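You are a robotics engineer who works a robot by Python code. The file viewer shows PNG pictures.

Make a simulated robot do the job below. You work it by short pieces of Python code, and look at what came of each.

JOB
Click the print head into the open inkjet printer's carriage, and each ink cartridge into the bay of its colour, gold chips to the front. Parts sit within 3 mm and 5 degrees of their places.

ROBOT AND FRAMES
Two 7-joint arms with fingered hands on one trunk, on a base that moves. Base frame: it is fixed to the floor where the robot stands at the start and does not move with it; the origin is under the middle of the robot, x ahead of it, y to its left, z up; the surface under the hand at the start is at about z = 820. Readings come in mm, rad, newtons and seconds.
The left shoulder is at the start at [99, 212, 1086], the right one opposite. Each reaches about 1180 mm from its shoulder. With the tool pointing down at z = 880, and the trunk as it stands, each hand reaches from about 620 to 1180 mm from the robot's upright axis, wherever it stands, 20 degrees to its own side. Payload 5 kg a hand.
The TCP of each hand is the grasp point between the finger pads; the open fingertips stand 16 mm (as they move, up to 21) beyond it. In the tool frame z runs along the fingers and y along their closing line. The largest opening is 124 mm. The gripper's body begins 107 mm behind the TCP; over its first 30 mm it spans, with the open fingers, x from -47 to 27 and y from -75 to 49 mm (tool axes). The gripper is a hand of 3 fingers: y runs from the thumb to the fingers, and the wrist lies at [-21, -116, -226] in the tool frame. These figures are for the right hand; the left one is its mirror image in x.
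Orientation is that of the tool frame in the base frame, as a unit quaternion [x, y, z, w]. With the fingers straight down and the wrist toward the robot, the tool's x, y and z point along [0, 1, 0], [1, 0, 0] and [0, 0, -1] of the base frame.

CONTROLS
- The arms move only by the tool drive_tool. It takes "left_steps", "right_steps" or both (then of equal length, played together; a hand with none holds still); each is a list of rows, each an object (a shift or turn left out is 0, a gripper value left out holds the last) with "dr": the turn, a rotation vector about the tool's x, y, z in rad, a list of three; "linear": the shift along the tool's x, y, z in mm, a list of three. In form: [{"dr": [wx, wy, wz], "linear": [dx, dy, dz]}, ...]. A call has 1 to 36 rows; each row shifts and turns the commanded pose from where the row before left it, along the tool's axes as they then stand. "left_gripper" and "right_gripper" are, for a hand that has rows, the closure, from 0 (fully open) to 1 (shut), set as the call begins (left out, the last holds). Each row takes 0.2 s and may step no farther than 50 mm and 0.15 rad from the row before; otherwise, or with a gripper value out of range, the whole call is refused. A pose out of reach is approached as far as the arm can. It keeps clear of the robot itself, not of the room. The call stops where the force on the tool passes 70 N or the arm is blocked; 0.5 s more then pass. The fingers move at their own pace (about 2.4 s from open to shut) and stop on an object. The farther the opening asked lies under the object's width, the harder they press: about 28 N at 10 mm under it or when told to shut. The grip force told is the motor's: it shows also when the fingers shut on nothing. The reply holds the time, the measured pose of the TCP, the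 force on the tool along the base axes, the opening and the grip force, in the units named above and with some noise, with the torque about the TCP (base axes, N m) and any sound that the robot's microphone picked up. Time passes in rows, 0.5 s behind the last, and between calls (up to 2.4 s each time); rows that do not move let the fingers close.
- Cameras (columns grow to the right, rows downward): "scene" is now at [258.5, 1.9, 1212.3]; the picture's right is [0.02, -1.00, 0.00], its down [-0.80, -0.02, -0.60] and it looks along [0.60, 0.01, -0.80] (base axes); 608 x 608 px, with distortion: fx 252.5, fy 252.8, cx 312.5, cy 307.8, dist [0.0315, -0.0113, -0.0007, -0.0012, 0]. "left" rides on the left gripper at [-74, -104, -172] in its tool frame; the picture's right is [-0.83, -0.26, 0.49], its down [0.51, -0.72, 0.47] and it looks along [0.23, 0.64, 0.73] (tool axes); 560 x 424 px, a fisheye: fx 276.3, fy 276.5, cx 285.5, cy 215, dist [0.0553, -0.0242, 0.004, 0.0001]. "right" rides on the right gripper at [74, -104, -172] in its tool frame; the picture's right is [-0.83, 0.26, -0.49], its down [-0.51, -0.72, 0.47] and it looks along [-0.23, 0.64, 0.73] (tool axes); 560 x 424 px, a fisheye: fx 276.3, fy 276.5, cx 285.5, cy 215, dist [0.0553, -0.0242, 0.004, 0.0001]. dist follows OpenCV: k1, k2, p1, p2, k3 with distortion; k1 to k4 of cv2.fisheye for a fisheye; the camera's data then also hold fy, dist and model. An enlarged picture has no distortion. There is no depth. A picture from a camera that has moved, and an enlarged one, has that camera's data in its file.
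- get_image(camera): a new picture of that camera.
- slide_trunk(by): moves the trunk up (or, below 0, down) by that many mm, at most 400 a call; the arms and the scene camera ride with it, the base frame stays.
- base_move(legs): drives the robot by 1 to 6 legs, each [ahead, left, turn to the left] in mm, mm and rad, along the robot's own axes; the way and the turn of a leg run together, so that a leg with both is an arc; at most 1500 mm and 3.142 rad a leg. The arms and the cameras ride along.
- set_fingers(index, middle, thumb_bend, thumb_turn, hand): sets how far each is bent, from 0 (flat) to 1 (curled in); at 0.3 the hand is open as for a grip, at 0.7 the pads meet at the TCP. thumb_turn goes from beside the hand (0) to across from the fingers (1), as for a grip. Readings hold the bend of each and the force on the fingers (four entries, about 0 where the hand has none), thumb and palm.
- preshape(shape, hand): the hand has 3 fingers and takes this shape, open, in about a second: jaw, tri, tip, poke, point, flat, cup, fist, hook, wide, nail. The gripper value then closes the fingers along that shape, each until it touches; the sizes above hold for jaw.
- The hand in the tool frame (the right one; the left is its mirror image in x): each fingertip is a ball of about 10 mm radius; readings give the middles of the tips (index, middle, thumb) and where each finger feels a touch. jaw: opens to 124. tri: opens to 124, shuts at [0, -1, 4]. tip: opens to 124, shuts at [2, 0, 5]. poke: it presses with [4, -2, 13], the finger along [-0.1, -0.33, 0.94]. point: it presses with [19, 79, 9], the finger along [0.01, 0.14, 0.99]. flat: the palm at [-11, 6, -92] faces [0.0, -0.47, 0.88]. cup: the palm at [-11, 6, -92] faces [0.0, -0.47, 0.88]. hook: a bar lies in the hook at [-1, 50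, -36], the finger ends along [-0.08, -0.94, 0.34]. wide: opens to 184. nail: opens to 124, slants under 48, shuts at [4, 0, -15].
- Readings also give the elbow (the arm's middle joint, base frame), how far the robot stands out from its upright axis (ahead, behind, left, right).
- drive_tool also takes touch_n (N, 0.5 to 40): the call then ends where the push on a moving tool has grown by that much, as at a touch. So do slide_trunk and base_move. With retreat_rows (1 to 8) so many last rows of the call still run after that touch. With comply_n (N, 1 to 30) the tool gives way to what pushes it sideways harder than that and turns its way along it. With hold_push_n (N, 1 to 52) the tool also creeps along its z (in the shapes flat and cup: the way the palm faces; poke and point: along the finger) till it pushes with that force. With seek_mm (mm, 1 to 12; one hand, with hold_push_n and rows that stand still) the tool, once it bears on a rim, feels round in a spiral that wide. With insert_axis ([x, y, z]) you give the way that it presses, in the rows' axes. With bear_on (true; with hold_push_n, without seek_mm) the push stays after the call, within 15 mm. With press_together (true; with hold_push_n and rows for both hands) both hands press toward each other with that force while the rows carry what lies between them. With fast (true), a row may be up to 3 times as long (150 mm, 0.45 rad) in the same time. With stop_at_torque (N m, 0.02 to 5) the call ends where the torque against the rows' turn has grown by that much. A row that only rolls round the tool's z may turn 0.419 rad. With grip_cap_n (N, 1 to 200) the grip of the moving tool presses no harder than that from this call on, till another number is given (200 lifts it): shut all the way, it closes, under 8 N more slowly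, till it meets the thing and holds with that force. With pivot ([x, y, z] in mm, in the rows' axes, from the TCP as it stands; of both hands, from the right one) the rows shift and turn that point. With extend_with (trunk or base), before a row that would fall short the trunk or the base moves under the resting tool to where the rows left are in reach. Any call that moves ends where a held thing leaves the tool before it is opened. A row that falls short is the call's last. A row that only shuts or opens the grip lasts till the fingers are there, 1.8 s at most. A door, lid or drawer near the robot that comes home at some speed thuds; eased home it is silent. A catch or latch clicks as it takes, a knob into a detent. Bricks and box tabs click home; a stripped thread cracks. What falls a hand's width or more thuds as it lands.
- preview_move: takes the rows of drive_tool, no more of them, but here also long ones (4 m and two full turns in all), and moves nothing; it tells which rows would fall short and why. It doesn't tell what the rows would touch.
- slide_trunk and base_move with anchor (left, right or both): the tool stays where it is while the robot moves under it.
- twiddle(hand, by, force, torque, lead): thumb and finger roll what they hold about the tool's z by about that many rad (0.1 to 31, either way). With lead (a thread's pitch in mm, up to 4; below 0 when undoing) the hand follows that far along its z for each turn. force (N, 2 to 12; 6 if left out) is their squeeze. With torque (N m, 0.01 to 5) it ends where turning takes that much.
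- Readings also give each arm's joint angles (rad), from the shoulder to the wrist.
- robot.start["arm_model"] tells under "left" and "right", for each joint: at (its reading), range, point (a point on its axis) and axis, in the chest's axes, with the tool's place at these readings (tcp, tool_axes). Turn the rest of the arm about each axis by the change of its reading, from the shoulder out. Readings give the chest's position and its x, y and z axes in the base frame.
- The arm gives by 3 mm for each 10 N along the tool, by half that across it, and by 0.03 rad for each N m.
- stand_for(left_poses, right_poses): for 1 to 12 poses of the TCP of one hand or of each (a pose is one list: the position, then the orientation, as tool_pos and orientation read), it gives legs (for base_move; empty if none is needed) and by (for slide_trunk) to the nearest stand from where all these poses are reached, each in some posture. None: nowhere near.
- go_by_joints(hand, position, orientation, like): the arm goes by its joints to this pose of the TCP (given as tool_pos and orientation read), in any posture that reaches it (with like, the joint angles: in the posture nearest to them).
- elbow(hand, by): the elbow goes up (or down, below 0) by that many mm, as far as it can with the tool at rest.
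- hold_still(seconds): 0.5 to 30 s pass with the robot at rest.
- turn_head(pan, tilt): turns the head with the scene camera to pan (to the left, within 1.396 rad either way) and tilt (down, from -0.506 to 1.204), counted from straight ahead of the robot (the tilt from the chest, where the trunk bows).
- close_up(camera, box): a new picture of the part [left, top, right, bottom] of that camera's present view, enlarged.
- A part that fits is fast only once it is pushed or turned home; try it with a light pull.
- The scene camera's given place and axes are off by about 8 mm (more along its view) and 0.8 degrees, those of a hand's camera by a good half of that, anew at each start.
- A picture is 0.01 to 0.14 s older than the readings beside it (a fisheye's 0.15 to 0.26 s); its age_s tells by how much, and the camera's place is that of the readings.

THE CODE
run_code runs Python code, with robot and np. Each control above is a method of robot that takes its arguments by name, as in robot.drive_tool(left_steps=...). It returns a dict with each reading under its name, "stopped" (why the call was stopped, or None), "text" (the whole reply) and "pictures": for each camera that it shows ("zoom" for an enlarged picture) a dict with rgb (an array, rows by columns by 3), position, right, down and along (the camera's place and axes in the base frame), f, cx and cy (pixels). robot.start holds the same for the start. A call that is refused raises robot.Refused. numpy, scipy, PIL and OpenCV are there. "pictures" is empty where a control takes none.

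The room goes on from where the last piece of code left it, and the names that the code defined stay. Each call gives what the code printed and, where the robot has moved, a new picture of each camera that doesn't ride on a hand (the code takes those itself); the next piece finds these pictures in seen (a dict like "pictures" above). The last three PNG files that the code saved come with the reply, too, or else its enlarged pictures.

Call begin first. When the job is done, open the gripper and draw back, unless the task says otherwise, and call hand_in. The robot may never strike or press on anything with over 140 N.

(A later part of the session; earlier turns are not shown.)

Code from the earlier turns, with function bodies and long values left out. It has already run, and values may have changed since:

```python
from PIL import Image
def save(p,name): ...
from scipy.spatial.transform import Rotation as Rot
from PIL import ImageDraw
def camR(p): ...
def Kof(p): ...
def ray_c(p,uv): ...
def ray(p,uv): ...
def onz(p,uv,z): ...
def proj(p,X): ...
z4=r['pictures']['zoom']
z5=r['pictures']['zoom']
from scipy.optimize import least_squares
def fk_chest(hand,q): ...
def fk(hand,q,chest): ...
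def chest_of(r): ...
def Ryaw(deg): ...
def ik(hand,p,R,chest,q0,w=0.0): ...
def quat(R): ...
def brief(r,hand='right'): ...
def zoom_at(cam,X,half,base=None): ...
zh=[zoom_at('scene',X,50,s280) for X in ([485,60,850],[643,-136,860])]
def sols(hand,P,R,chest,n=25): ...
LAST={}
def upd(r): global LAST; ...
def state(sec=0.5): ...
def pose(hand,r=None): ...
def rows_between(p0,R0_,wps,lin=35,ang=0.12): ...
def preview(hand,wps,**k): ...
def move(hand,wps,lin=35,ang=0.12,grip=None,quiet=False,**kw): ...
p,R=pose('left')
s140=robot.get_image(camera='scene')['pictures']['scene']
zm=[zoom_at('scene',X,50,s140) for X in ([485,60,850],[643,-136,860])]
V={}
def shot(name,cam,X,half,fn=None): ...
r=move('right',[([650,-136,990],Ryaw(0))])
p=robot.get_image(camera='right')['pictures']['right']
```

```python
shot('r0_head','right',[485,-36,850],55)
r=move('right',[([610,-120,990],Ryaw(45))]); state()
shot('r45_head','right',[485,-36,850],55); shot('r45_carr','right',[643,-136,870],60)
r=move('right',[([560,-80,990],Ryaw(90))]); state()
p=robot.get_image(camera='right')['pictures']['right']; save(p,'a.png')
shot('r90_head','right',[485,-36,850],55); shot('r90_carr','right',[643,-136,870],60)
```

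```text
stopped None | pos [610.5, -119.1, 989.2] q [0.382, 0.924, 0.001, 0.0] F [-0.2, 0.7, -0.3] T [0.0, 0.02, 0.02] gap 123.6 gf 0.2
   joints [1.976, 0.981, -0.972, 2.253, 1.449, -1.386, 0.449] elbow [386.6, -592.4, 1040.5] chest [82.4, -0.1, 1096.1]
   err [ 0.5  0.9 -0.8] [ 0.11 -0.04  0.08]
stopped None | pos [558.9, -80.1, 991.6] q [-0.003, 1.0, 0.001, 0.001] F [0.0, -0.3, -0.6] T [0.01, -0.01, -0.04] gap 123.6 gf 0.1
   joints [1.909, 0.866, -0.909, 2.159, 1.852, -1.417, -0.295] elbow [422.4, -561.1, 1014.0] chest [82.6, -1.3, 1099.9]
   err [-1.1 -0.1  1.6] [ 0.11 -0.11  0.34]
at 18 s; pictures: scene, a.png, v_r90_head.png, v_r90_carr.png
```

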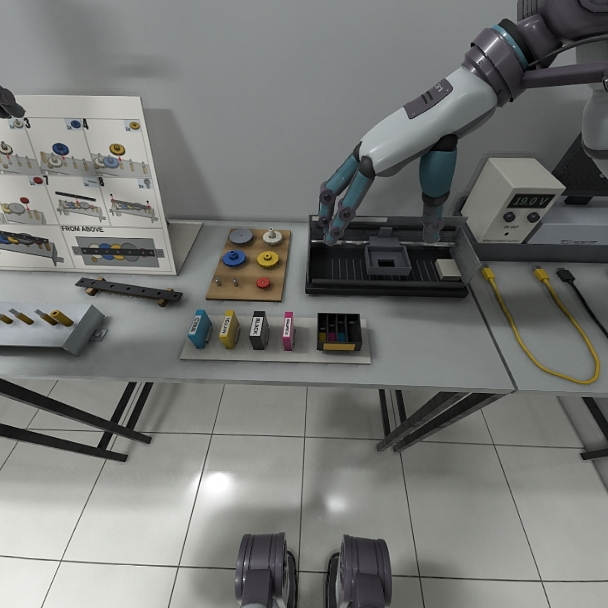

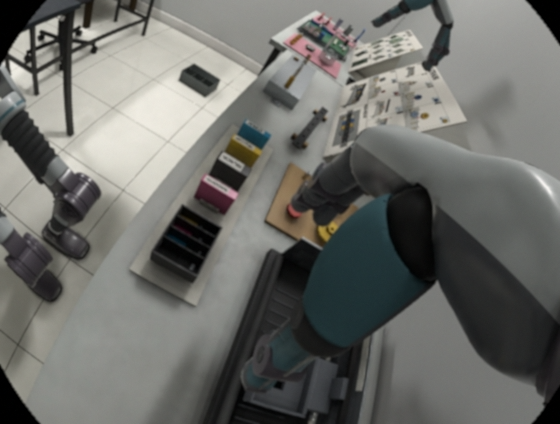

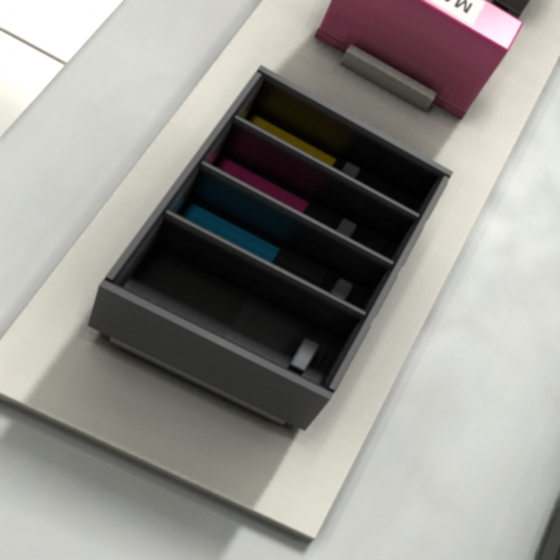

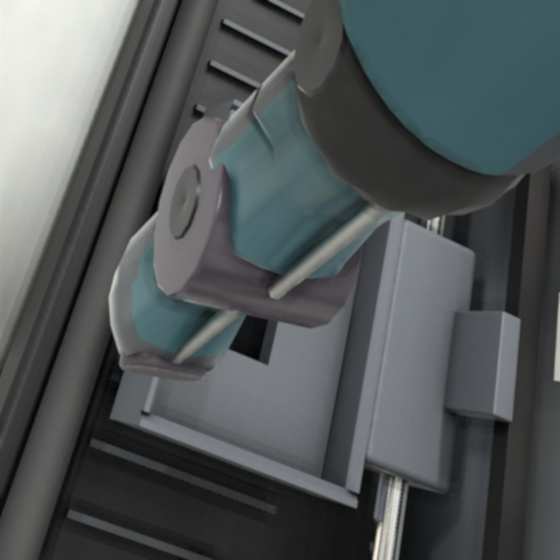

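```python
r=move('right',[([530,-60,980],Ryaw(135))]); state()
shot('r135_head','right',[485,-36,850],55)
r=move('right',[([540,-20,960],Ryaw(180))]); state()
p=robot.get_image(camera='right')['pictures']['right']; save(p,'a.png')
shot('r180_head','right',[485,-36,850],55)
r=move('right',[([540,120,960],Ryaw(180))]); state()
shot('r180_km','right',[485,70,850],55)
```

```text
stopped None | pos [529.9, -59.0, 978.6] q [-0.384, 0.924, -0.001, 0.003] F [1.0, -0.2, -0.8] T [-0.05, -0.01, -0.02] gap 123.6 gf 0.1
   joints [1.904, 0.672, -0.93, 2.033, 2.11, -1.707, -0.897] elbow [479.4, -487.4, 993.0] chest [83.8, 0.2, 1098.7]
   err [-0.1  1.  -1.4] [ 0.03 -0.36  0.13]
stopped None | pos [540.7, -19.1, 960.8] q [0.707, -0.707, -0.004, 0.001] F [-0.5, 0.3, 0.1] T [0.01, 0.03, 0.01] gap 123.6 gf 0.1
   joints [2.155, 0.501, -1.306, 1.868, 2.279, -1.887, -1.585] elbow [536.2, -410.7, 1076.5] chest [83.3, -0.4, 1098.1]
   err [0.7 0.9 0.8] [0.24 0.41 0.  ]
stopped None | pos [539.3, 118.4, 958.1] q [-0.705, 0.709, -0.002, 0.001] F [-0.1, 0.3, 0.6] T [0.0, 0.02, -0.01] gap 123.6 gf 0.2
   joints [2.227, 0.236, -1.401, 1.689, 2.272, -1.773, -1.553] elbow [572.1, -290.3, 1105.5] chest [82.8, -1.5, 1101.0]
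   err [-0.7 -1.6 -1.9] [-0.08 -0.24 -0.32]
at 25 s; pictures: scene, a.png, v_r180_head.png, v_r180_km.png
```

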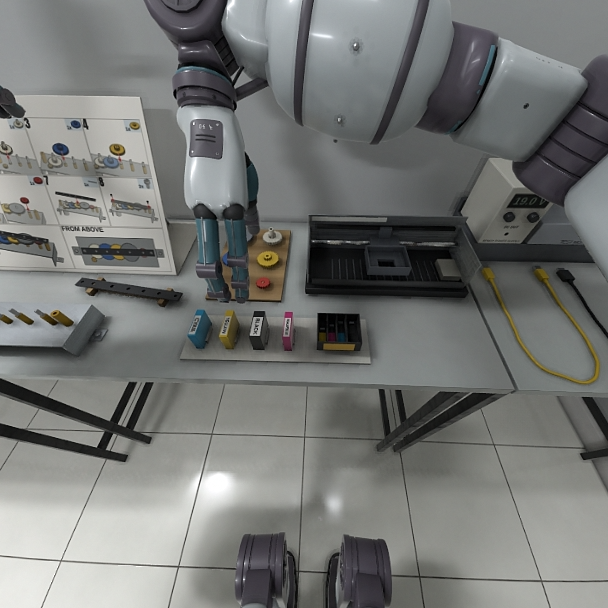

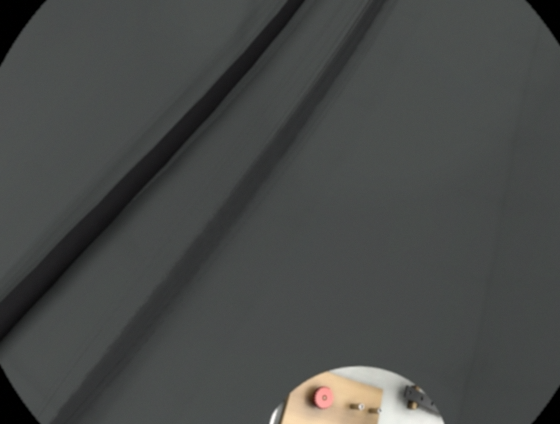

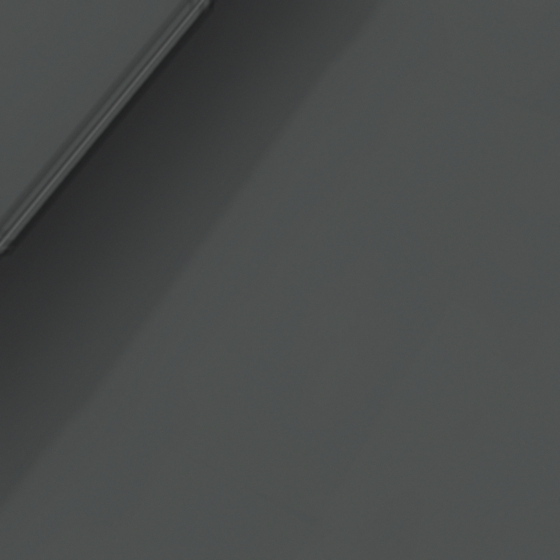

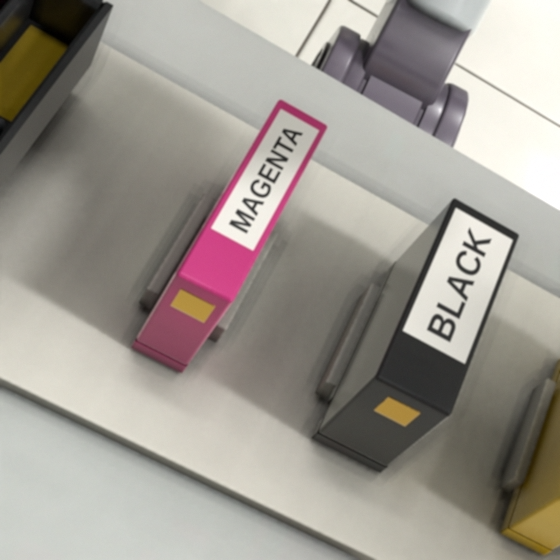

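```python
r=move('right',[([520,240,950],Ryaw(175))]); state()
shot('r180_cy','right',[485,170,850],55)
r=move('right',[([490,40,950],Ryaw(170))]); state()
p=robot.get_image(camera='right')['pictures']['right']; save(p,'a.png')
shot('r180_head','right',[485,-36,850],55)
```

```text
stopped None | pos [518.6, 239.0, 951.6] q [-0.677, 0.736, -0.001, -0.002] F [-0.1, -0.1, -0.7] T [0.03, 0.01, 0.0] gap 123.6 gf 0.1
   joints [2.241, 0.012, -1.424, 1.524, 2.255, -1.676, -1.457] elbow [577.9, -183.2, 1110.9] chest [82.6, 0.1, 1096.7]
   err [-1.4 -1.   1.6] [-0.24  0.09  0.22]
stopped None | pos [493.7, 42.5, 950.6] q [-0.643, 0.766, 0.002, 0.005] F [0.2, 0.7, -0.2] T [0.0, 0.01, -0.04] gap 123.7 gf 0.0
   joints [2.208, 0.452, -1.384, 1.946, 2.286, -1.641, -1.389] elbow [545.4, -390.0, 1094.6] chest [81.9, -1.5, 1098.5]
   err [3.7 2.5 0.6] [ 0.54 -0.29  0.02]
at 29 s; pictures: scene, v_r180_cy.png, a.png, v_r180_head.png
```

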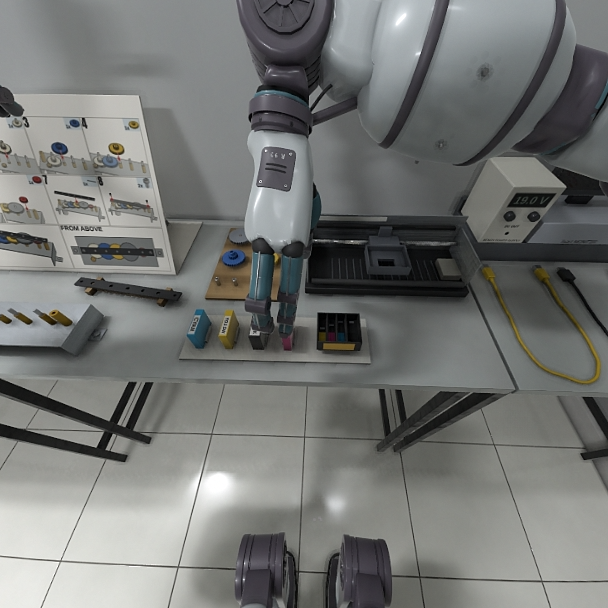

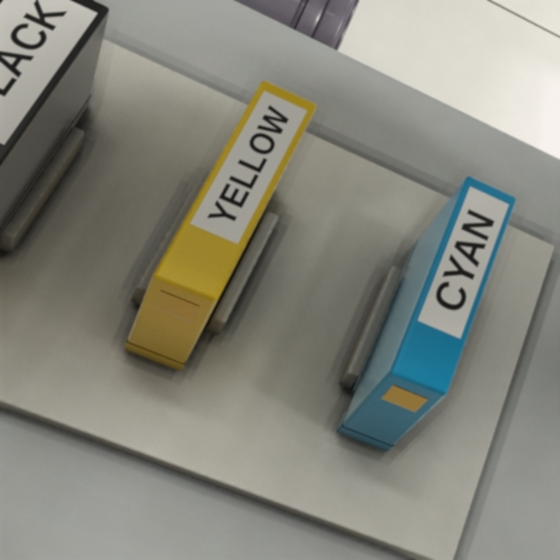

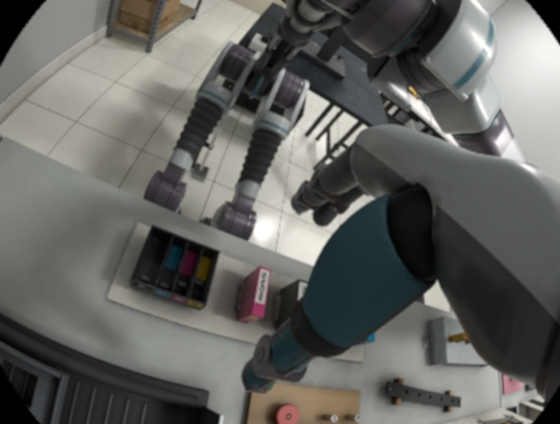

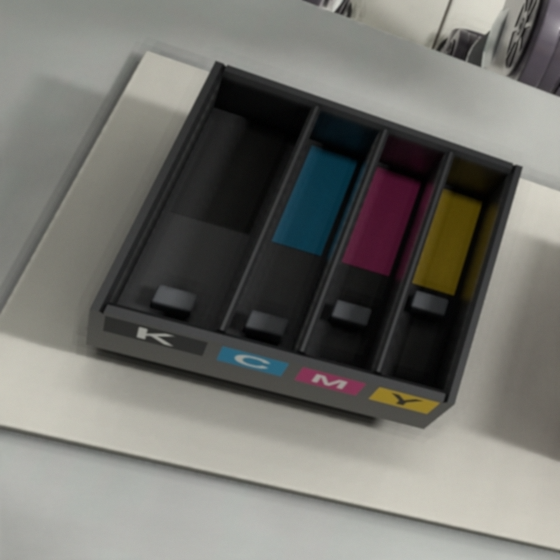

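```python
for i in range(5):
    r=state(); print(r['right_tool_pos'],r['right_orientation'],r['chest position'])
print(V['r180_head']['tool']['right'][0])
save(V['s_head'],'a.png'); save(V['s_carr'],'b.png'); save(V['s_cy'],'c.png')
```

```text
[493.8, 43.0, 950.6] [-0.644, 0.765, 0.001, 0.002] [83.2, 0.1, 1098.8]
[493.8, 43.0, 949.5] [-0.644, 0.765, 0.001, 0.002] [83.2, 0.2, 1098.8]
[493.8, 43.0, 949.5] [-0.644, 0.765, 0.001, 0.002] [83.2, 0.2, 1098.8]
[493.8, 43.0, 949.5] [-0.644, 0.765, 0.001, 0.002] [83.2, 0.2, 1098.8]
[493.8, 43.0, 949.5] [-0.644, 0.765, 0.001, 0.002] [83.2, 0.2, 1098.8]
[493.7  42.7 950.6]
at 32 s; pictures: scene, a.png, b.png, c.png
```

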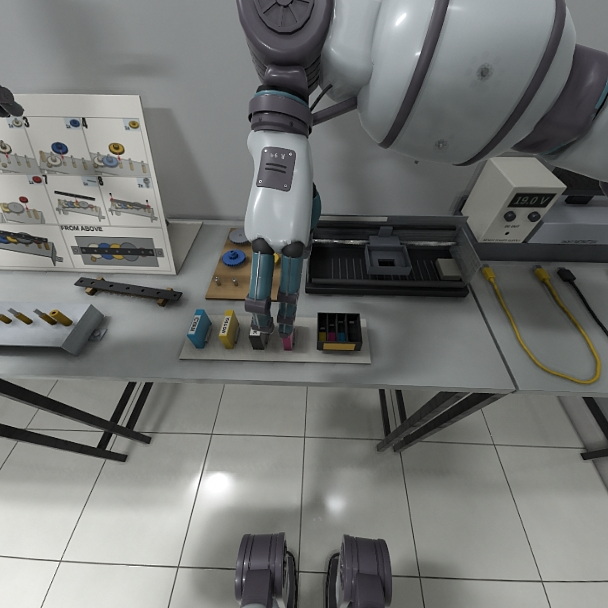

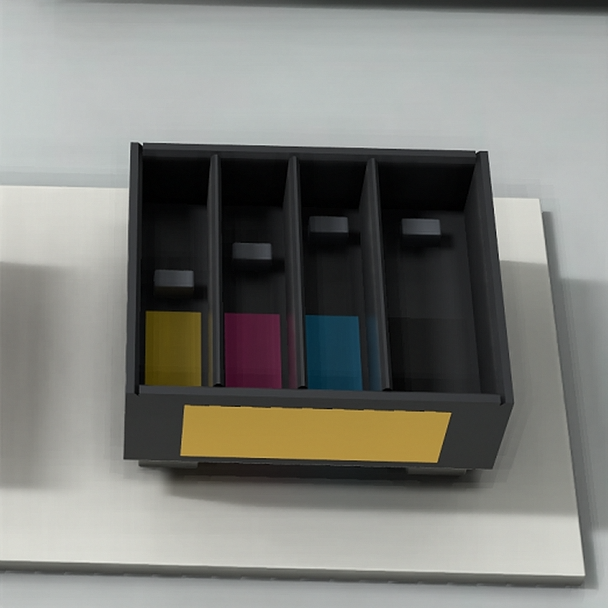

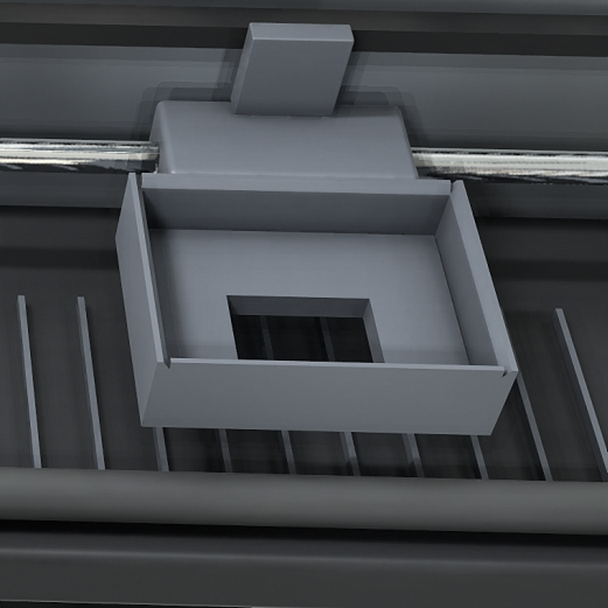

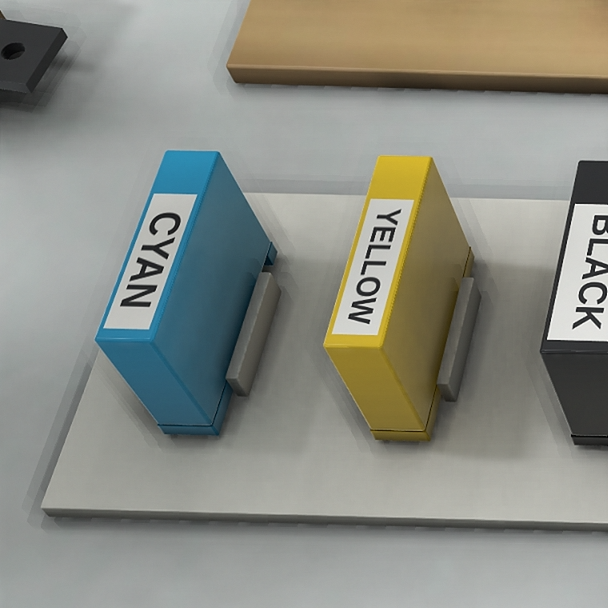

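```python
save(V['r45_head'],'a.png'); save(V['r135_head'],'b.png'); save(V['r45_carr'],'c.png')
```

```text
at 32 s; pictures: a.png, b.png, c.png
```

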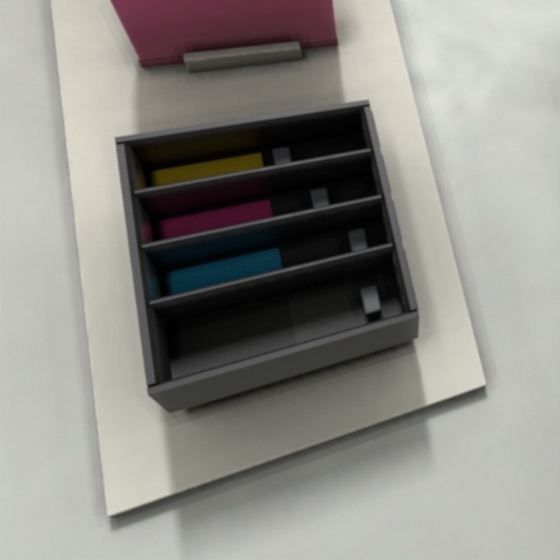

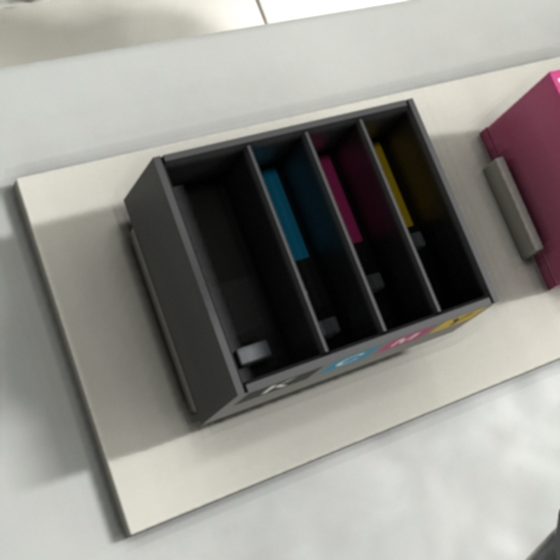

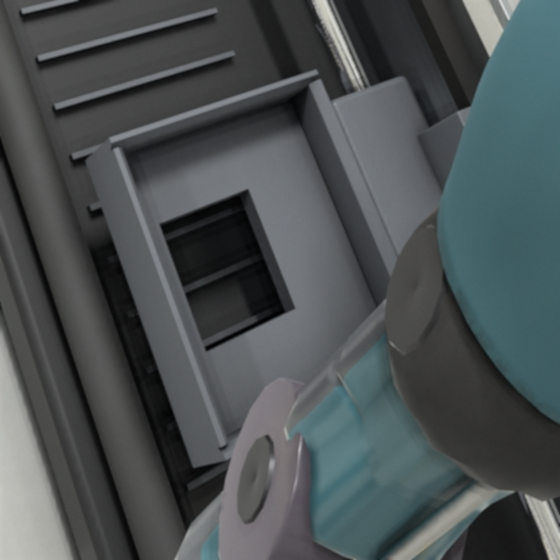

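```python
def reg(name,z,cam,tool=None):
    z=dict(z); z['cam']=cam; z['tool']=tool; V[name]=z
t0_={h:pose(h,robot.start) for h in ('left','right')}
reg('z5',z5,'right',t0_); reg('z4',z4,'scene'); reg('zh1',zh[1],'scene'); reg('zm1',zm[1],'scene'); reg('zh0',zh[0],'scene'); reg('zm0',zm[0],'scene')
OBS={
's_head':dict(H_fl=(131,142),H_fr=(487,151),H_nr=(513,403),H_nl=(125,393),M_fr=(539,198),M_nr=(583,576),Hb_nl=(123,459),Hb_nr=(493,468),Yf_l=(146,311),Yf_r=(201,312),Cf_l=(305,315),Cf_r=(358,316),Mf_l=(225,313),Mf_r=(280,314)),
'r45_head':dict(H_nl=(116,138),H_fl=(368,101),H_fr=(417,311),H_nr=(148,390),M_nr=(108,515),M_fr=(486,385),Hb_nr=(169,412),Hb_fr=(417,337),Yf_l=(262,153),Mf_l=(270,199),Cf_l=(279,248)),
'r90_head':dict(H_nl=(261,66),H_fl=(452,173),H_fr=(331,394),H_nr=(101,283),M_fr=(312,538),Hb_nr=(88,325),Hb_fr=(305,429)),
'r135_head':dict(H_nr=(154,158),H_nl=(412,100),H_fl=(493,301),H_fr=(241,395),M_nr=(17,179),M_fr=(129,534),Hb_nr=(124,202),Hb_fr=(203,423)),
'r180_head':dict(H_nr=(216,62),H_nl=(522,167),H_fl=(456,402),H_fr=(92,311),M_nr=(147,52),Hb_fr=(87,345),Hb_fl=(424,427),Cf_r=(274,242),Cf_l=(320,255),Mf_r=(343,263),Mf_l=(388,275),Yf_r=(412,283),Yf_l=(454,295)),
's_carr':dict(Ho_fl=(226,295),Ho_fr=(370,298),C_fl=(129,173),C_fr=(463,180),C_nr=(518,372),C_nl=(157,362),Cb_nl=(141,427),Cb_nr=(491,435),T_fl=(249,23),T_fr=(349,25)),
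'r0_carr':dict(Ho_fl=(207,237),Ho_fr=(321,290),Ho_nl=(157,345),Ho_nr=(279,399),C_fl=(188,88),C_fr=(451,220),C_nl=(55,345),C_nr=(360,472),T_fl=(354,15),T_fr=(431,56)),
'r45_carr':dict(Ho_fl=(247,189),Ho_fr=(295,309),Ho_nl=(160,224),Ho_nr=(206,350),C_fl=(316,70),C_nl=(109,138),Cb_nl=(86,160),Cb_nr=(193,467)),
'r90_carr':dict(C_fr=(356,507),C_nr=(141,428),Ho_fr=(268,363),Cb_nr=(110,418),T_fr=(511,421),T_fl=(520,319)),
'z5':dict(Ho_fl=(261,245),Ho_fr=(343,279),Ho_nl=(220,327),Ho_nr=(307,362),C_fl=(249,141),C_fr=(438,226),C_nr=(364,418),C_nl=(141,337)),
'zh1':dict(Ho_fl=(274,288),Ho_fr=(335,290),C_fl=(231,233),C_fr=(377,237),C_nr=(390,331),C_nl=(237,327)),
'zm1':dict(Ho_fl=(268,283),Ho_fr=(349,284),C_fl=(214,211),C_fr=(402,216),C_nr=(425,336),C_nl=(225,331)),
's_km':dict(K_fl=(143,196),K_fr=(213,197),K_nr=(191,333),K_nl=(116,332),Ma_fl=(374,202),Ma_fr=(418,203),Ma_nr=(406,339),Ma_nl=(360,338)),
'r180_km':dict(Ma_nr=(278,110),Ma_nl=(315,129),Ma_fl=(253,251),Ma_fr=(211,230),K_nr=(457,208),K_nl=(513,236),K_fl=(466,364),K_fr=(403,333)),
's_cy':dict(Cy_fl=(152,194),Cy_fr=(197,194),Cy_nr=(149,329),Cy_nl=(103,328),Y_fl=(371,199),Y_fr=(415,200),Y_nr=(377,335),Y_nl=(333,334),M_nl=(42,508)),
'r180_cy':dict(Y_nr=(264,91),Y_nl=(307,109),Y_fl=(238,243),Y_fr=(191,224),Cy_nr=(469,187),Cy_nl=(509,203),Cy_fl=(460,338),Cy_fr=(419,322),M_nl=(553,242)),
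'zm0':dict(K_fl=(174,240),K_fr=(220,240),K_nr=(208,332),K_nl=(161,330),Ma_fl=(320,243),Ma_fr=(349,244),Ma_nr=(344,335),Ma_nl=(314,334),H_fl=(472,217),H_nl=(468,358)),
'zh0':dict(H_fl=(429,239),H_fr=(573,242),H_nr=(577,345),H_nl=(426,341),M_fr=(601,254)),
}
MOUNT={c:np.zeros(6) for c in ('scene','right','left')}
def corrected(z,m=None,e=None):
    m=MOUNT[z['cam']] if m is None else m
    Rc=camR(z); F=Rc if z['cam']=='scene' else z['tool'][z['cam']][1]
    R=F@Rot.from_rotvec(m[3:]).as_matrix()@F.T@Rc; p=z['position']+F@m[:3]
    if e is not None: R=Rot.from_rotvec(e[3:]).as_matrix()@R; p=p+e[:3]
    o=dict(z); o['position']=p; o['right'],o['down'],o['along']=R.T; return o
def tri(pairs):
    A=np.zeros((3,3)); b=np.zeros(3)
    for z,uv in pairs:
        d=ray(z,uv)[0]; M=np.eye(3)-np.outer(d,d); A+=M; b+=M@z['position']
    return np.linalg.solve(A,b)
def bundle(OBS,cams=('scene','right'),sp=0.6,sr=0.002,verbose=True):
    names=sorted({k for o in OBS.values() for k in o if sum(k in oo for oo in OBS.values())>1}); views=list(OBS)
    X0=np.array([tri([(corrected(V[v]),OBS[v][k]) for v in views if k in OBS[v]]) for k in names])
    nc=len(cams); nv=len(views)
    def unpack(x): return {c:x[6*i:6*i+6]*[1,1,1,.003,.003,.003] for i,c in enumerate(cams)}, x[6*nc:6*nc+6*nv].reshape(-1,6), x[6*nc+6*nv:].reshape(-1,3)
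    idx={v:[names.index(k) for k in OBS[v] if k in names] for v in views}; uv={v:np.array([OBS[v][k] for k in OBS[v] if k in names],float) for v in views}
    def f(x,show=False):
        M,E,X=unpack(x); res=[]
        for i,v in enumerate(views):
            z=corrected(V[v],M[V[v]['cam']],E[i]*[sp,sp,sp,sr,sr,sr]); d=proj(z,X[idx[v]])-uv[v]; res.append(d.ravel())
            if show: print(v,'rms',np.sqrt((d**2).mean()).round(2),'max',np.abs(d).max().round(1),'E',E[i])
        res.append(E.ravel()); res+= [M[c]/[8,8,8,.014,.014,.014] for c in cams]
        return np.concatenate(res)
    x0=np.r_[np.concatenate([MOUNT[c]/[1,1,1,.003,.003,.003] for c in cams]),np.zeros(6*nv),X0.ravel()]
    s=least_squares(f,x0,loss='soft_l1',f_scale=2,max_nfev=25)
    M,E,X=unpack(s.x)
    if verbose: f(s.x,True)
    cov=np.linalg.inv(s.jac.T@s.jac); sd=np.sqrt(np.diag(cov))
    return M,dict(zip(names,X)),{v:E[i]*[sp,sp,sp,sr,sr,sr] for i,v in enumerate(views)},sd
M,PT,EV,sd=bundle(OBS)
for c in M: print(c,M[c][:3],np.degrees(M[c][3:]))
print(sd[:12],sd[-3:])
for k,v in PT.items(): print(k,v)
```

```text
s_head rms 0.8 max 1.8 E [ 0.75  0.19  0.08 -0.38 -0.04  0.1 ]
r45_head rms 0.85 max 2.1 E [ 0.06  0.02  0.05  0.83 -0.04  0.69]
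r90_head rms 0.69 max 2.0 E [ 0.7   0.15  0.44  0.68 -0.82  0.09]
r135_head rms 0.97 max 2.9 E [-1.05 -0.36  0.43  0.11  0.55  0.63]
r180_head rms 0.71 max 1.6 E [-0.02  0.64 -1.21 -0.12 -0.27 -2.07]
s_carr rms 0.44 max 1.1 E [-0.21 -0.09 -0.18  0.35  0.05 -0.47]
r0_carr rms 2.03 max 8.5 E [ 0.16  0.42  0.63 -0.06  0.09 -0.02]
r45_carr rms 0.34 max 1.1 E [ 0.04  0.07 -0.22 -0.07  0.01  0.44]
r90_carr rms 0.42 max 0.9 E [ 0.7  -0.31 -0.29 -0.32 -0.37 -0.84]
z5 rms 0.43 max 0.7 E [-0.64 -0.04  0.21 -0.15  0.88  0.43]
zh1 rms 0.51 max 0.9 E [ 0.03 -0.04 -0.08  0.01 -0.03 -0.02]
zm1 rms 0.31 max 0.5 E [-0.07 -0.01 -0.05  0.07  0.2  -0.1 ]
s_km rms 0.49 max 1.2 E [-0.32 -0.09  0.29  0.01  0.11  0.33]
r180_km rms 0.74 max 1.9 E [-0.11 -0.61 -0.54 -0.66 -0.16  0.03]
s_cy rms 0.36 max 0.9 E [-0.09  0.02 -0.3  -0.2   0.31  0.11]
r180_cy rms 0.36 max 1.0 E [ 0.09 -0.02  0.3   0.06  0.07 -0.03]
zm0 rms 0.57 max 1.2 E [-0.03  0.    0.1   0.08 -0.12 -0.09]
zh0 rms 0.77 max 1.3 E [-0.01  0.06  0.18  0.03 -0.43  0.18]
scene [-5.94 -2.71 -5.76] [-0.37 -0.08 -0.32]
right [-4.32  8.79  5.8 ] [-0.11  0.38  0.19]
[1.81 3.93 4.96 0.93 1.03 1.4  0.95 0.98 6.14 1.04 0.96 1.5 ] [0.61 0.66 6.32]
C_fl [667.58 -88.99 888.3 ]
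C_fr [ 667.3  -167.74  888.34]
C_nl [602.88 -88.8  888.92]
C_nr [ 604.18 -167.78  886.9 ]
Cb_nl [603.3  -88.69 868.53]
Cb_nr [ 602.9  -167.54  868.56]
Cf_l [480.32 -29.64 854.07]
Cf_r [480.3  -39.96 854.22]
Cy_fl [492.38 208.08 875.73]
Cy_fr [492.77 198.32 875.58]
Cy_nl [456.69 207.71 876.2 ]
Cy_nr [457.01 197.88 875.76]
H_fl [508.63   5.55 871.31]
H_fr [508.92 -65.04 871.86]
H_nl [451.95   5.75 871.41]
H_nr [451.93 -65.28 871.81]
Hb_fr [508.87 -65.52 846.47]
Hb_nr [451.89 -65.68 845.86]
Ho_fl [ 640.77 -111.53  874.65]
Ho_fr [ 640.73 -144.76  874.75]
Ho_nl [ 613.77 -111.6   874.56]
Ho_nr [ 613.59 -144.43  874.57]
K_fl [494.06 112.8  874.15]
K_fr [494.51  96.76 873.94]
K_nl [457.74 112.17 874.95]
K_nr [458.28  96.38 874.25]
M_fr [524.63 -84.23 832.46]
M_nl [434.58 231.6  832.73]
M_nr [435.93 -83.94 832.83]
Ma_fl [494.15  59.84 874.16]
Ma_fr [494.3   49.85 873.91]
Ma_nl [458.29  59.17 874.22]
Ma_nr [458.54  49.36 873.81]
Mf_l [480.33 -13.84 854.03]
Mf_r [480.41 -24.52 854.02]
T_fl [ 696.67 -116.56  909.78]
T_fr [ 696.71 -140.21  909.69]
Y_fl [492.49 158.24 875.79]
Y_fr [492.64 148.41 875.58]
Y_nl [456.77 157.94 876.12]
Y_nr [457.   148.35 875.86]
Yf_l [480.42   1.9  853.83]
Yf_r [480.38  -8.69 854.08]
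at 32 s; pictures: none, as the robot has not moved
```

```python
MOUNT.update(M)
def tips(hand,r=None):
    r=r or LAST; p,R=pose(hand,r); return p+np.array(r[hand+'_fingertips'])@R.T
def overlay(z,pts=(),lines=(),balls=(),fn='a.png',scale=1,bright=1.0):
    zc=corrected(z); im=Image.fromarray(np.clip(255*(z['rgb']/255.)**(1/bright),0,255).astype(np.uint8))
    if scale!=1: im=im.resize((int(im.width*scale),int(im.height*scale)),Image.BICUBIC)
    d=ImageDraw.Draw(im); P=lambda X:(proj(zc,X)+.5)*scale-.5
    for X in pts:
        u,v=P(X)[0]; d.line([u-4,v,u+4,v],fill=(255,0,0)); d.line([u,v-4,u,v+4],fill=(255,0,0))
    for L in lines:
        d.line([tuple(a) for a in P(L)],fill=(0,255,0))
    for X in balls:
        u,v=P(X)[0]; w=np.array(X)-zc['position']; w/=np.linalg.norm(w); a=np.cross(w,[0,0,1.]); a/=np.linalg.norm(a); b=np.cross(w,a)
        th=np.linspace(0,2*np.pi,40); d.line([tuple(q) for q in P(X+10*(np.outer(np.cos(th),a)+np.outer(np.sin(th),b)))],fill=(255,255,0)); d.point([u,v],fill=(255,255,0))
    im.save(fn)
r=move('right',[([500,-40,1000],Ryaw(130)),([520,-60,1010],Ryaw(90))],grip=0.52); r=state(1.0)
print(r['right_fingertips'],r['right_finger_gap'],r['right_bend'])
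z=shot('s_f90','scene',pose('right')[0]+[0,0,20],75); overlay(z,balls=tips('right'),fn='a.png')
z=shot('r_f90','right',pose('right')[0],90); overlay(z,balls=tips('right'),fn='b.png')
```

```text
stopped None | pos [518.0, -60.2, 1010.8] q [0.002, 1.0, -0.003, -0.003] F [0.0, 0.7, -0.5] T [0.03, 0.01, 0.02] gap 58.7 gf 0.2
   joints [2.407, 0.965, -1.429, 2.238, 2.035, -1.122, -0.288] elbow [391.3, -585.3, 1151.4] chest [81.5, 0.4, 1098.1]
   err [-2.  -0.2  0.8] [-0.34  0.34 -0.23]
[[8.2, 38.8, 5.1], [-15.0, 39.2, 5.2], [0.1, -40.0, 2.8]] 58.7 [0.51, 0.51, 0.51, 1.0]
at 35 s; pictures: scene, a.png, v_r_f90.png, b.png
```

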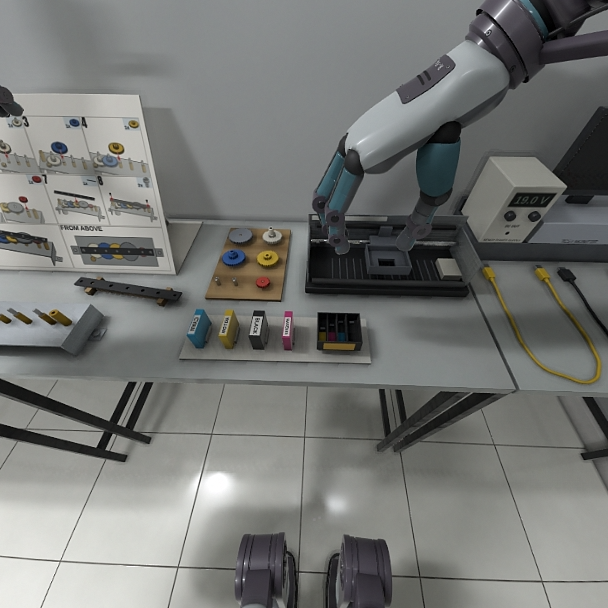

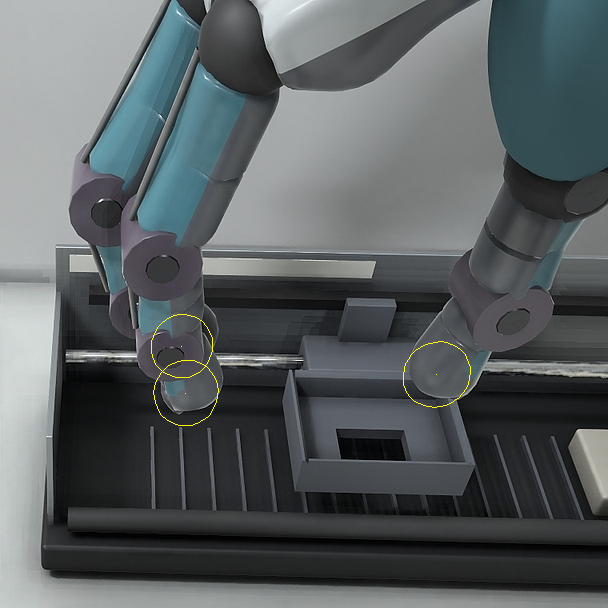

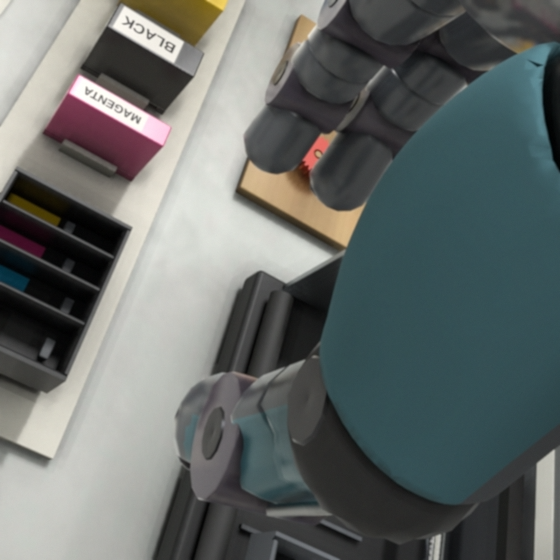

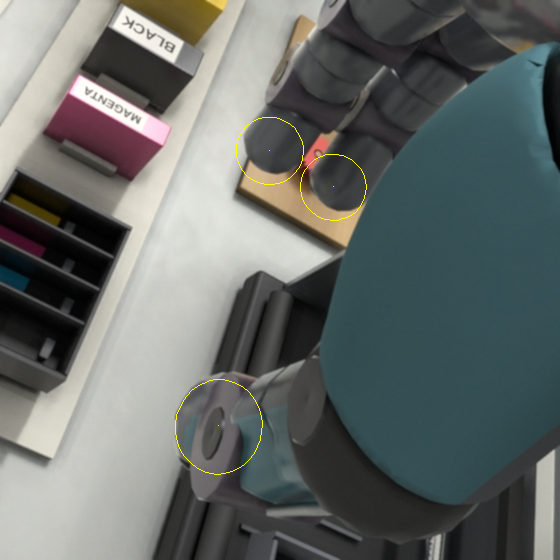

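```python
r=move('right',[([500,-160,960],Ryaw(90)),([500,-160,870],Ryaw(90))],grip=0.9); r=state(1.0)
print(tips('right'))
r=move('right',[([500,-160,825],Ryaw(90))],lin=1.5,touch_n=2.5)
print(r['text']); r=state(1.0); print(tips('right'), r['right_ft_force'], r['right_finger forces'])
z=shot('s_touch','scene',pose('right')[0]+[0,0,-5],40); overlay(z,balls=tips('right'),fn='a.png')
```

```text
stopped None | pos [499.2, -161.7, 873.6] q [0.0, 1.0, 0.0, 0.0] F [0.2, 1.0, 0.4] T [0.02, 0.02, 0.0] gap 13.0 gf 0.0
   joints [2.215, 1.246, -1.55, 2.34, 1.923, -1.025, -0.565] elbow [284.8, -656.3, 1084.9] chest [83.1, -1.1, 1096.7]
   err [-0.8 -1.7  3.6] [0. 0. 0.]
[[ 491.4 -146.3  868.7]
 [ 513.5 -145.7  869. ]
 [ 499.1 -178.1  870.1]]
stopped stopped in row 25 (right hand): the force on the tool changed by as much as was asked; the commanded pose now lies on the row's line, as far along as the tool got | pos [500.9, -161.6, 836.9] q [0.0, 1.0, 0.0, 0.0] F [-0.2, -0.5, -0.1] T [0.01, 0.02, 0.01] gap 13.1 gf 0.1
   joints [2.15, 1.243, -1.571, 2.337, 1.861, -0.983, -0.583] elbow [286.2, -651.5, 1075.2] chest [83.0, -1.1, 1096.7]
   err [ 0.9 -1.6 11.9] [0. 0. 0.]
clock: 44.3
left_tool_pos: [624.7, 463.9, 1091.0]
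left_orientation: [0.707, 0.707, 0.001, 0.0]
left_ft_force: [-0.2, 0.4, 0.1]
left_wrist_torque: [0.0, 0.01, -0.01]
left_finger_gap: 123.8
left_grip_force: 0.1
left_shape: jaw
left_bend: [0.3, 0.3, 0.3, 0.97]
left_finger forces: [0.0, 0.1, 0.0, 0.0, 0.1, 0.1]
left_fingertips: [[-9.2, 70.9, 3.8], [15.6, 70.6, 5.1], [0.2, -72.2, 1.6]]
left_joint angles: [1.494, 1.223, -0.127, 2.037, 1.306, -1.808, 0.494]
left_elbow: [249.4, 662.0, 1005.2]
right_tool_pos: [500.9, -161.6, 836.9]
right_orientation: [0.0, 1.0, 0.0, 0.0]
right_ft_force: [-0.2, -0.5, -0.1]
right_wrist_torque: [0.01, 0.02, 0.01]
right_finger_gap: 13.1
right_grip_force: 0.1
right_shape: jaw
right_bend: [0.66, 0.66, 0.65, 1.0]
right_finger forces: [0.5, 0.0, 0.1, 0.1, 0.0, 0.0]
right_fingertips: [[7.8, 15.3, 4.9], [-14.3, 15.9, 4.6], [0.1, -16.5, 3.5]]
right_touch: [[13.1, 16.8, 15.6], -, -]
right_joint angles: [2.15, 1.243, -1.571, 2.337, 1.861, -0.983, -0.583]
right_elbow: [286.2, -651.5, 1075.2]
right joints allow a turn about the tool's z of: [0.524, -2.967]
trunk travel left (down, up): [-273.0, 290.0]
robot x, y, heading: [3.2, 0.1, -0.004]
stands out: [720.0, 297.0, 752.0, 731.0]
chest position: [83.0, -1.1, 1096.7]
chest axes: [[0.8064, 0.0, -0.5913], [0.0, 1.0, 0.0], [0.5913, 0.0, 0.8064]]
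head pan, tilt: [0.024, 0.922]
stopped in row 25 (right hand): the force on the tool changed by as much as was asked; the commanded pose now lies on the row's line, as far along as the tool got
[[ 492.8 -146.1  831.9]
 [ 515.1 -145.7  832.3]
 [ 500.7 -178.1  833.4]] [-0.1, -0.8, 0.5] [0.3, 0.1, 0.0, 0.1, 0.1, 0.0]
at 45 s; pictures: scene, v_s_touch.png, a.png
```

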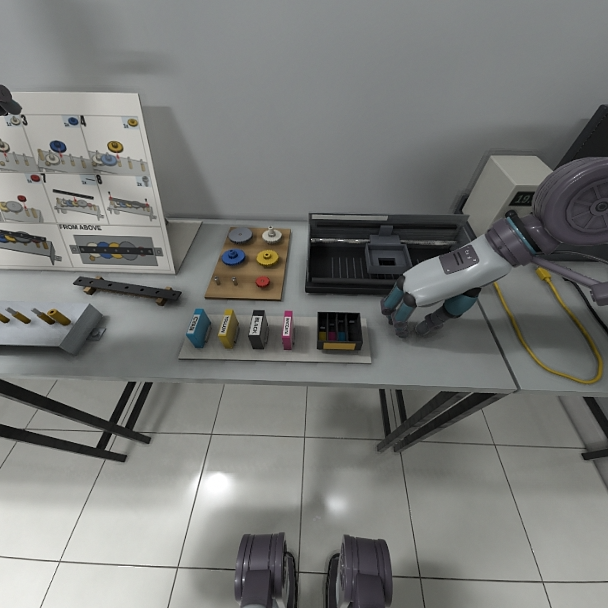

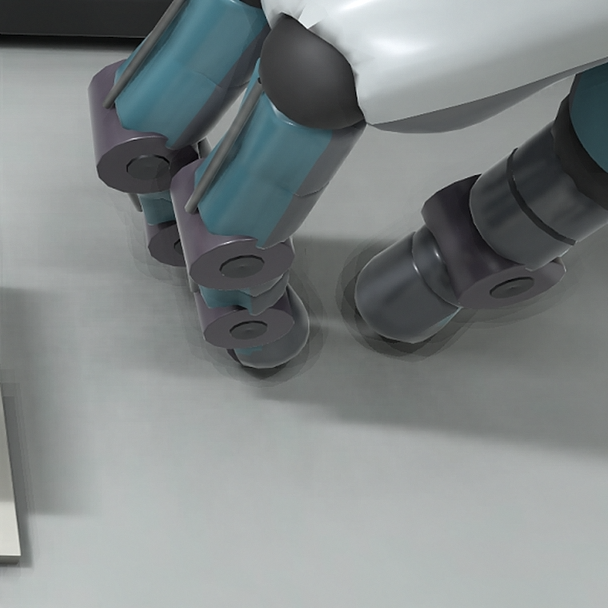

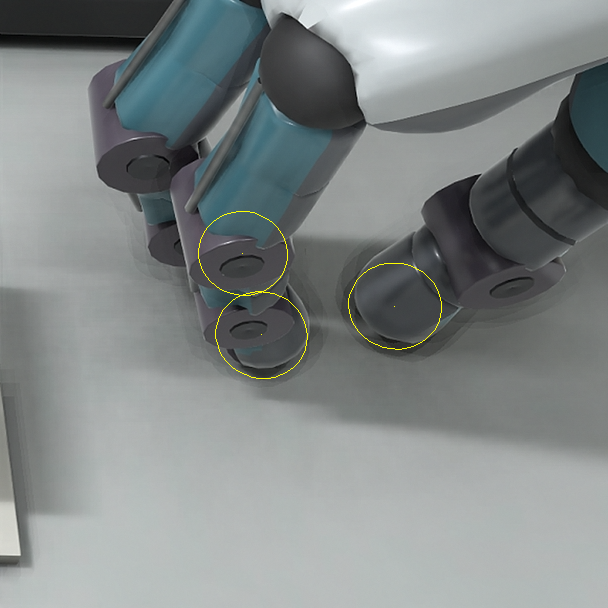

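```python
def goto(hand,P,R,tol=0.5,atol=0.25,n=4,**k):
    P=np.array(P,float)
    for i in range(n):
        r=move(hand,[(P,R)],quiet=True,**k)
        if r['stopped']: print('STOP',r['stopped']); break
        r=state(); p,Rm=pose(hand); e=p-P; a=np.degrees(Rot.from_matrix(Rm@R.T).as_rotvec())
        if np.abs(e).max()<tol and np.abs(a).max()<atol: break
    p,Rm=pose(hand)
    print('goto',hand,'it',i,'pos',p,'err',p-P,np.degrees(Rot.from_matrix(Rm@R.T).as_rotvec()),'F',LAST[hand+'_ft_force'],'gap',LAST[hand+'_finger_gap'],'q',np.array(LAST[hand+'_joint angles']))
    return r
def Rb(ax,deg): return Rot.from_euler(ax,deg,degrees=True).as_matrix()
r=move('right',[([500,-160,920],Ryaw(90))],quiet=True)
Rt=Rb('x',22)@Ryaw(90)
print(preview('right',[([540,-110,930],Rt)]))
goto('right',[540,-110,930],Rt)
p=robot.get_image(camera='right')['pictures']['right']; save(p,'a.png')
shot('rt1_head','right',[480,-30,840],55)
print(V['rt1_head']['position'])
```

```text
every row is in reach
right fingertips at the last pose, as now bent (base frame): [[531.0, -95.0, 930.0], [554.0, -95.0, 930.0], [539.0, -126.0, 920.0]]
goto right it 3 pos [ 541.1 -110.5  927.8] err [ 1.1 -0.5 -2.2] [ 0.26  0.07 -0.34] F [-0.2, -0.3, 0.3] gap 13.5 q [ 2.05  1.23 -1.38  2.23  2.26 -0.81 -0.84]
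[ 466.1 -272.9 1048.4]
at 52 s; pictures: scene, a.png, v_rt1_head.png
```

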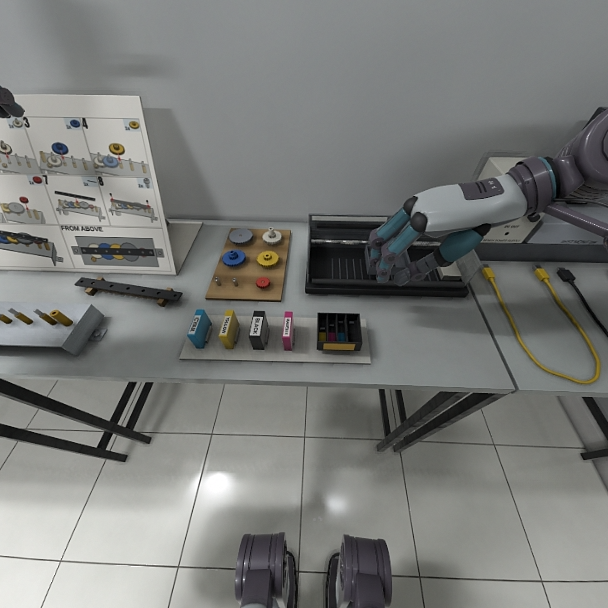

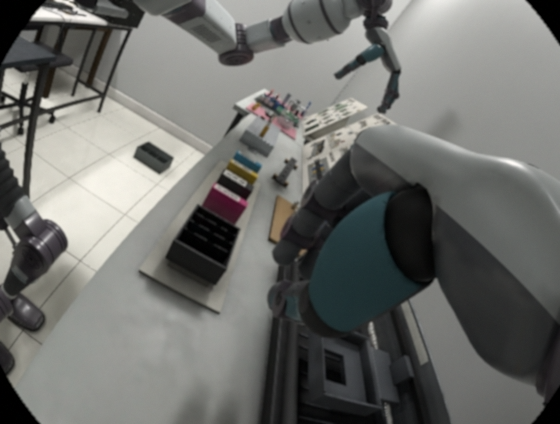

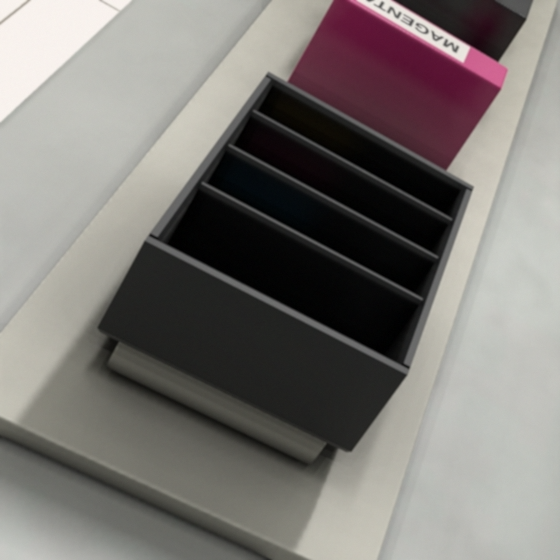

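```python
r=move('right',[([540,-110,960],Rt),([540,-110,960],Ryaw(90))],quiet=True); state()
def step(hand,d,rv=(0,0,0),n=1,pad=0,**kw):
    p,R=pose(hand); rows=[{'dr':[float(v) for v in R.T@np.radians(rv)/n],'linear':[float(v) for v in R.T@np.array(d,float)/n]}]*n+[{'linear':[0,0,0]}]*pad
    return upd(robot.drive_tool(**{hand+'_steps':rows},**kw))
def show(hand='right',Rref=None):
    p,R=pose(hand); print(p,np.degrees(Rot.from_matrix(R@Rref.T).as_rotvec()),LAST['chest position'],np.array(LAST[hand+'_joint angles']).tolist())
show(Rref=Ryaw(90))
for d in ([0,0,0],[0,0,0],[0,0,0],[1,0,0],[1,0,0],[1,0,0],[0,0,-1],[0,0,-1],[0,0,-1],[0,1,0],[0,1,0],[0,-1,0],[0,-1,0]):
    step('right',d); print(d,end=' '); show(Rref=Ryaw(90)); state(); print('     still',end=' '); show(Rref=Ryaw(90))
```

```text
[ 539.1 -108.3  959.3] [ 0.23 -0.11  0.23] [81.8, 0.5, 1096.7] [2.339, 1.068, -1.48, 2.227, 2.018, -1.101, -0.45]
[0, 0, 0] [ 537.8 -109.7  961. ] [ 0.23 -0.11  0.23] [81.9, 0.5, 1096.7] [2.34, 1.072, -1.478, 2.229, 2.019, -1.103, -0.45]
     still [ 537.8 -109.6  961. ] [ 0.23 -0.11  0.23] [81.9, 0.5, 1096.7] [2.34, 1.072, -1.478, 2.229, 2.019, -1.103, -0.45]
[0, 0, 0] [ 537.8 -109.6  961. ] [ 0.23 -0.11  0.23] [81.9, 0.5, 1096.7] [2.34, 1.072, -1.478, 2.229, 2.019, -1.103, -0.45]
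     still [ 537.8 -109.6  961. ] [ 0.23 -0.11  0.23] [81.9, 0.5, 1096.7] [2.34, 1.072, -1.478, 2.229, 2.019, -1.103, -0.45]
[0, 0, 0] [ 537.8 -109.6  961. ] [ 0.23 -0.11  0.23] [81.9, 0.5, 1096.7] [2.34, 1.072, -1.478, 2.229, 2.019, -1.103, -0.45]
     still [ 537.8 -109.6  961. ] [ 0.23 -0.11  0.23] [81.9, 0.5, 1096.7] [2.34, 1.072, -1.478, 2.229, 2.019, -1.103, -0.45]
[1, 0, 0] [ 537.8 -110.7  960.1] [ 0.23 -0.11  0.23] [81.9, 0.5, 1096.7] [2.339, 1.072, -1.478, 2.225, 2.021, -1.105, -0.454]
     still [ 537.8 -110.7  960.1] [ 0.23 -0.11  0.23] [81.9, 0.5, 1096.7] [2.339, 1.072, -1.478, 2.225, 2.021, -1.105, -0.454]
[1, 0, 0] [ 537.8 -110.7  960.1] [ 0.23 -0.11  0.23] [81.9, 0.5, 1096.7] [2.339, 1.072, -1.478, 2.225, 2.021, -1.105, -0.454]
     still [ 537.8 -110.7  960.1] [ 0.23 -0.11  0.23] [81.9, 0.5, 1096.7] [2.339, 1.072, -1.478, 2.225, 2.021, -1.105, -0.454]
[1, 0, 0] [ 541.1 -109.6  961. ] [ 0.23 -0.11  0.23] [81.9, 0.5, 1096.7] [2.339, 1.07, -1.478, 2.222, 2.021, -1.105, -0.456]
     still [ 541.1 -109.6  960.9] [ 0.23 -0.11  0.23] [81.9, 0.5, 1096.7] [2.339, 1.07, -1.478, 2.222, 2.021, -1.105, -0.456]
[0, 0, -1] [ 540.  -109.4  959.9] [ 0.23 -0.11  0.23] [81.9, 0.5, 1096.7] [2.337, 1.07, -1.478, 2.222, 2.019, -1.105, -0.456]
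     still [ 539.9 -109.4  960. ] [ 0.23 -0.11  0.23] [81.9, 0.5, 1096.7] [2.337, 1.072, -1.478, 2.224, 2.019, -1.105, -0.456]
[0, 0, -1] [ 541.1 -109.9  958.6] [ 0.23 -0.11  0.23] [81.9, 0.5, 1096.7] [2.335, 1.072, -1.478, 2.224, 2.018, -1.103, -0.456]
     still [ 541.  -109.9  958.7] [ 0.23 -0.11  0.23] [81.9, 0.5, 1096.7] [2.335, 1.072, -1.478, 2.224, 2.018, -1.103, -0.457]
[0, 0, -1] [ 541.8 -109.1  957.9] [ 0.23 -0.11  0.23] [81.9, 0.5, 1096.7] [2.334, 1.068, -1.48, 2.222, 2.016, -1.101, -0.456]
     still [ 541.8 -109.1  958. ] [ 0.23 -0.11  0.23] [81.9, 0.5, 1096.7] [2.334, 1.068, -1.48, 2.222, 2.016, -1.101, -0.456]
[0, 1, 0] [ 541.5 -107.5  956.4] [ 0.23 -0.11  0.23] [81.9, 0.5, 1096.7] [2.334, 1.066, -1.48, 2.222, 2.014, -1.101, -0.454]
     still [ 541.5 -107.5  956.4] [ 0.23 -0.11  0.23] [81.9, 0.5, 1096.7] [2.334, 1.066, -1.48, 2.222, 2.014, -1.101, -0.454]
[0, 1, 0] [ 541.5 -107.5  956.4] [ 0.23 -0.11  0.23] [81.9, 0.5, 1096.7] [2.334, 1.066, -1.48, 2.222, 2.014, -1.101, -0.454]
     still [ 541.5 -107.5  956.4] [ 0.23 -0.11  0.23] [81.9, 0.5, 1096.7] [2.334, 1.066, -1.48, 2.222, 2.014, -1.101, -0.454]
[0, -1, 0] [ 541.5 -107.5  956.4] [ 0.23 -0.11  0.23] [81.9, 0.5, 1096.7] [2.334, 1.066, -1.48, 2.222, 2.014, -1.101, -0.454]
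     still [ 541.5 -107.5  956.4] [ 0.23 -0.11  0.23] [81.9, 0.5, 1096.7] [2.334, 1.066, -1.48, 2.222, 2.014, -1.101, -0.454]
[0, -1, 0] [ 541.1 -109.7  958.8] [ 0.23 -0.11  0.23] [81.8, 0.5, 1096.7] [2.332, 1.07, -1.478, 2.222, 2.016, -1.103, -0.457]
     still [ 541.1 -109.7  958.7] [ 0.23 -0.11  0.23] [81.9, 0.5, 1096.7] [2.332, 1.07, -1.478, 2.222, 2.016, -1.103, -0.457]
at 67 s; pictures: scene
```

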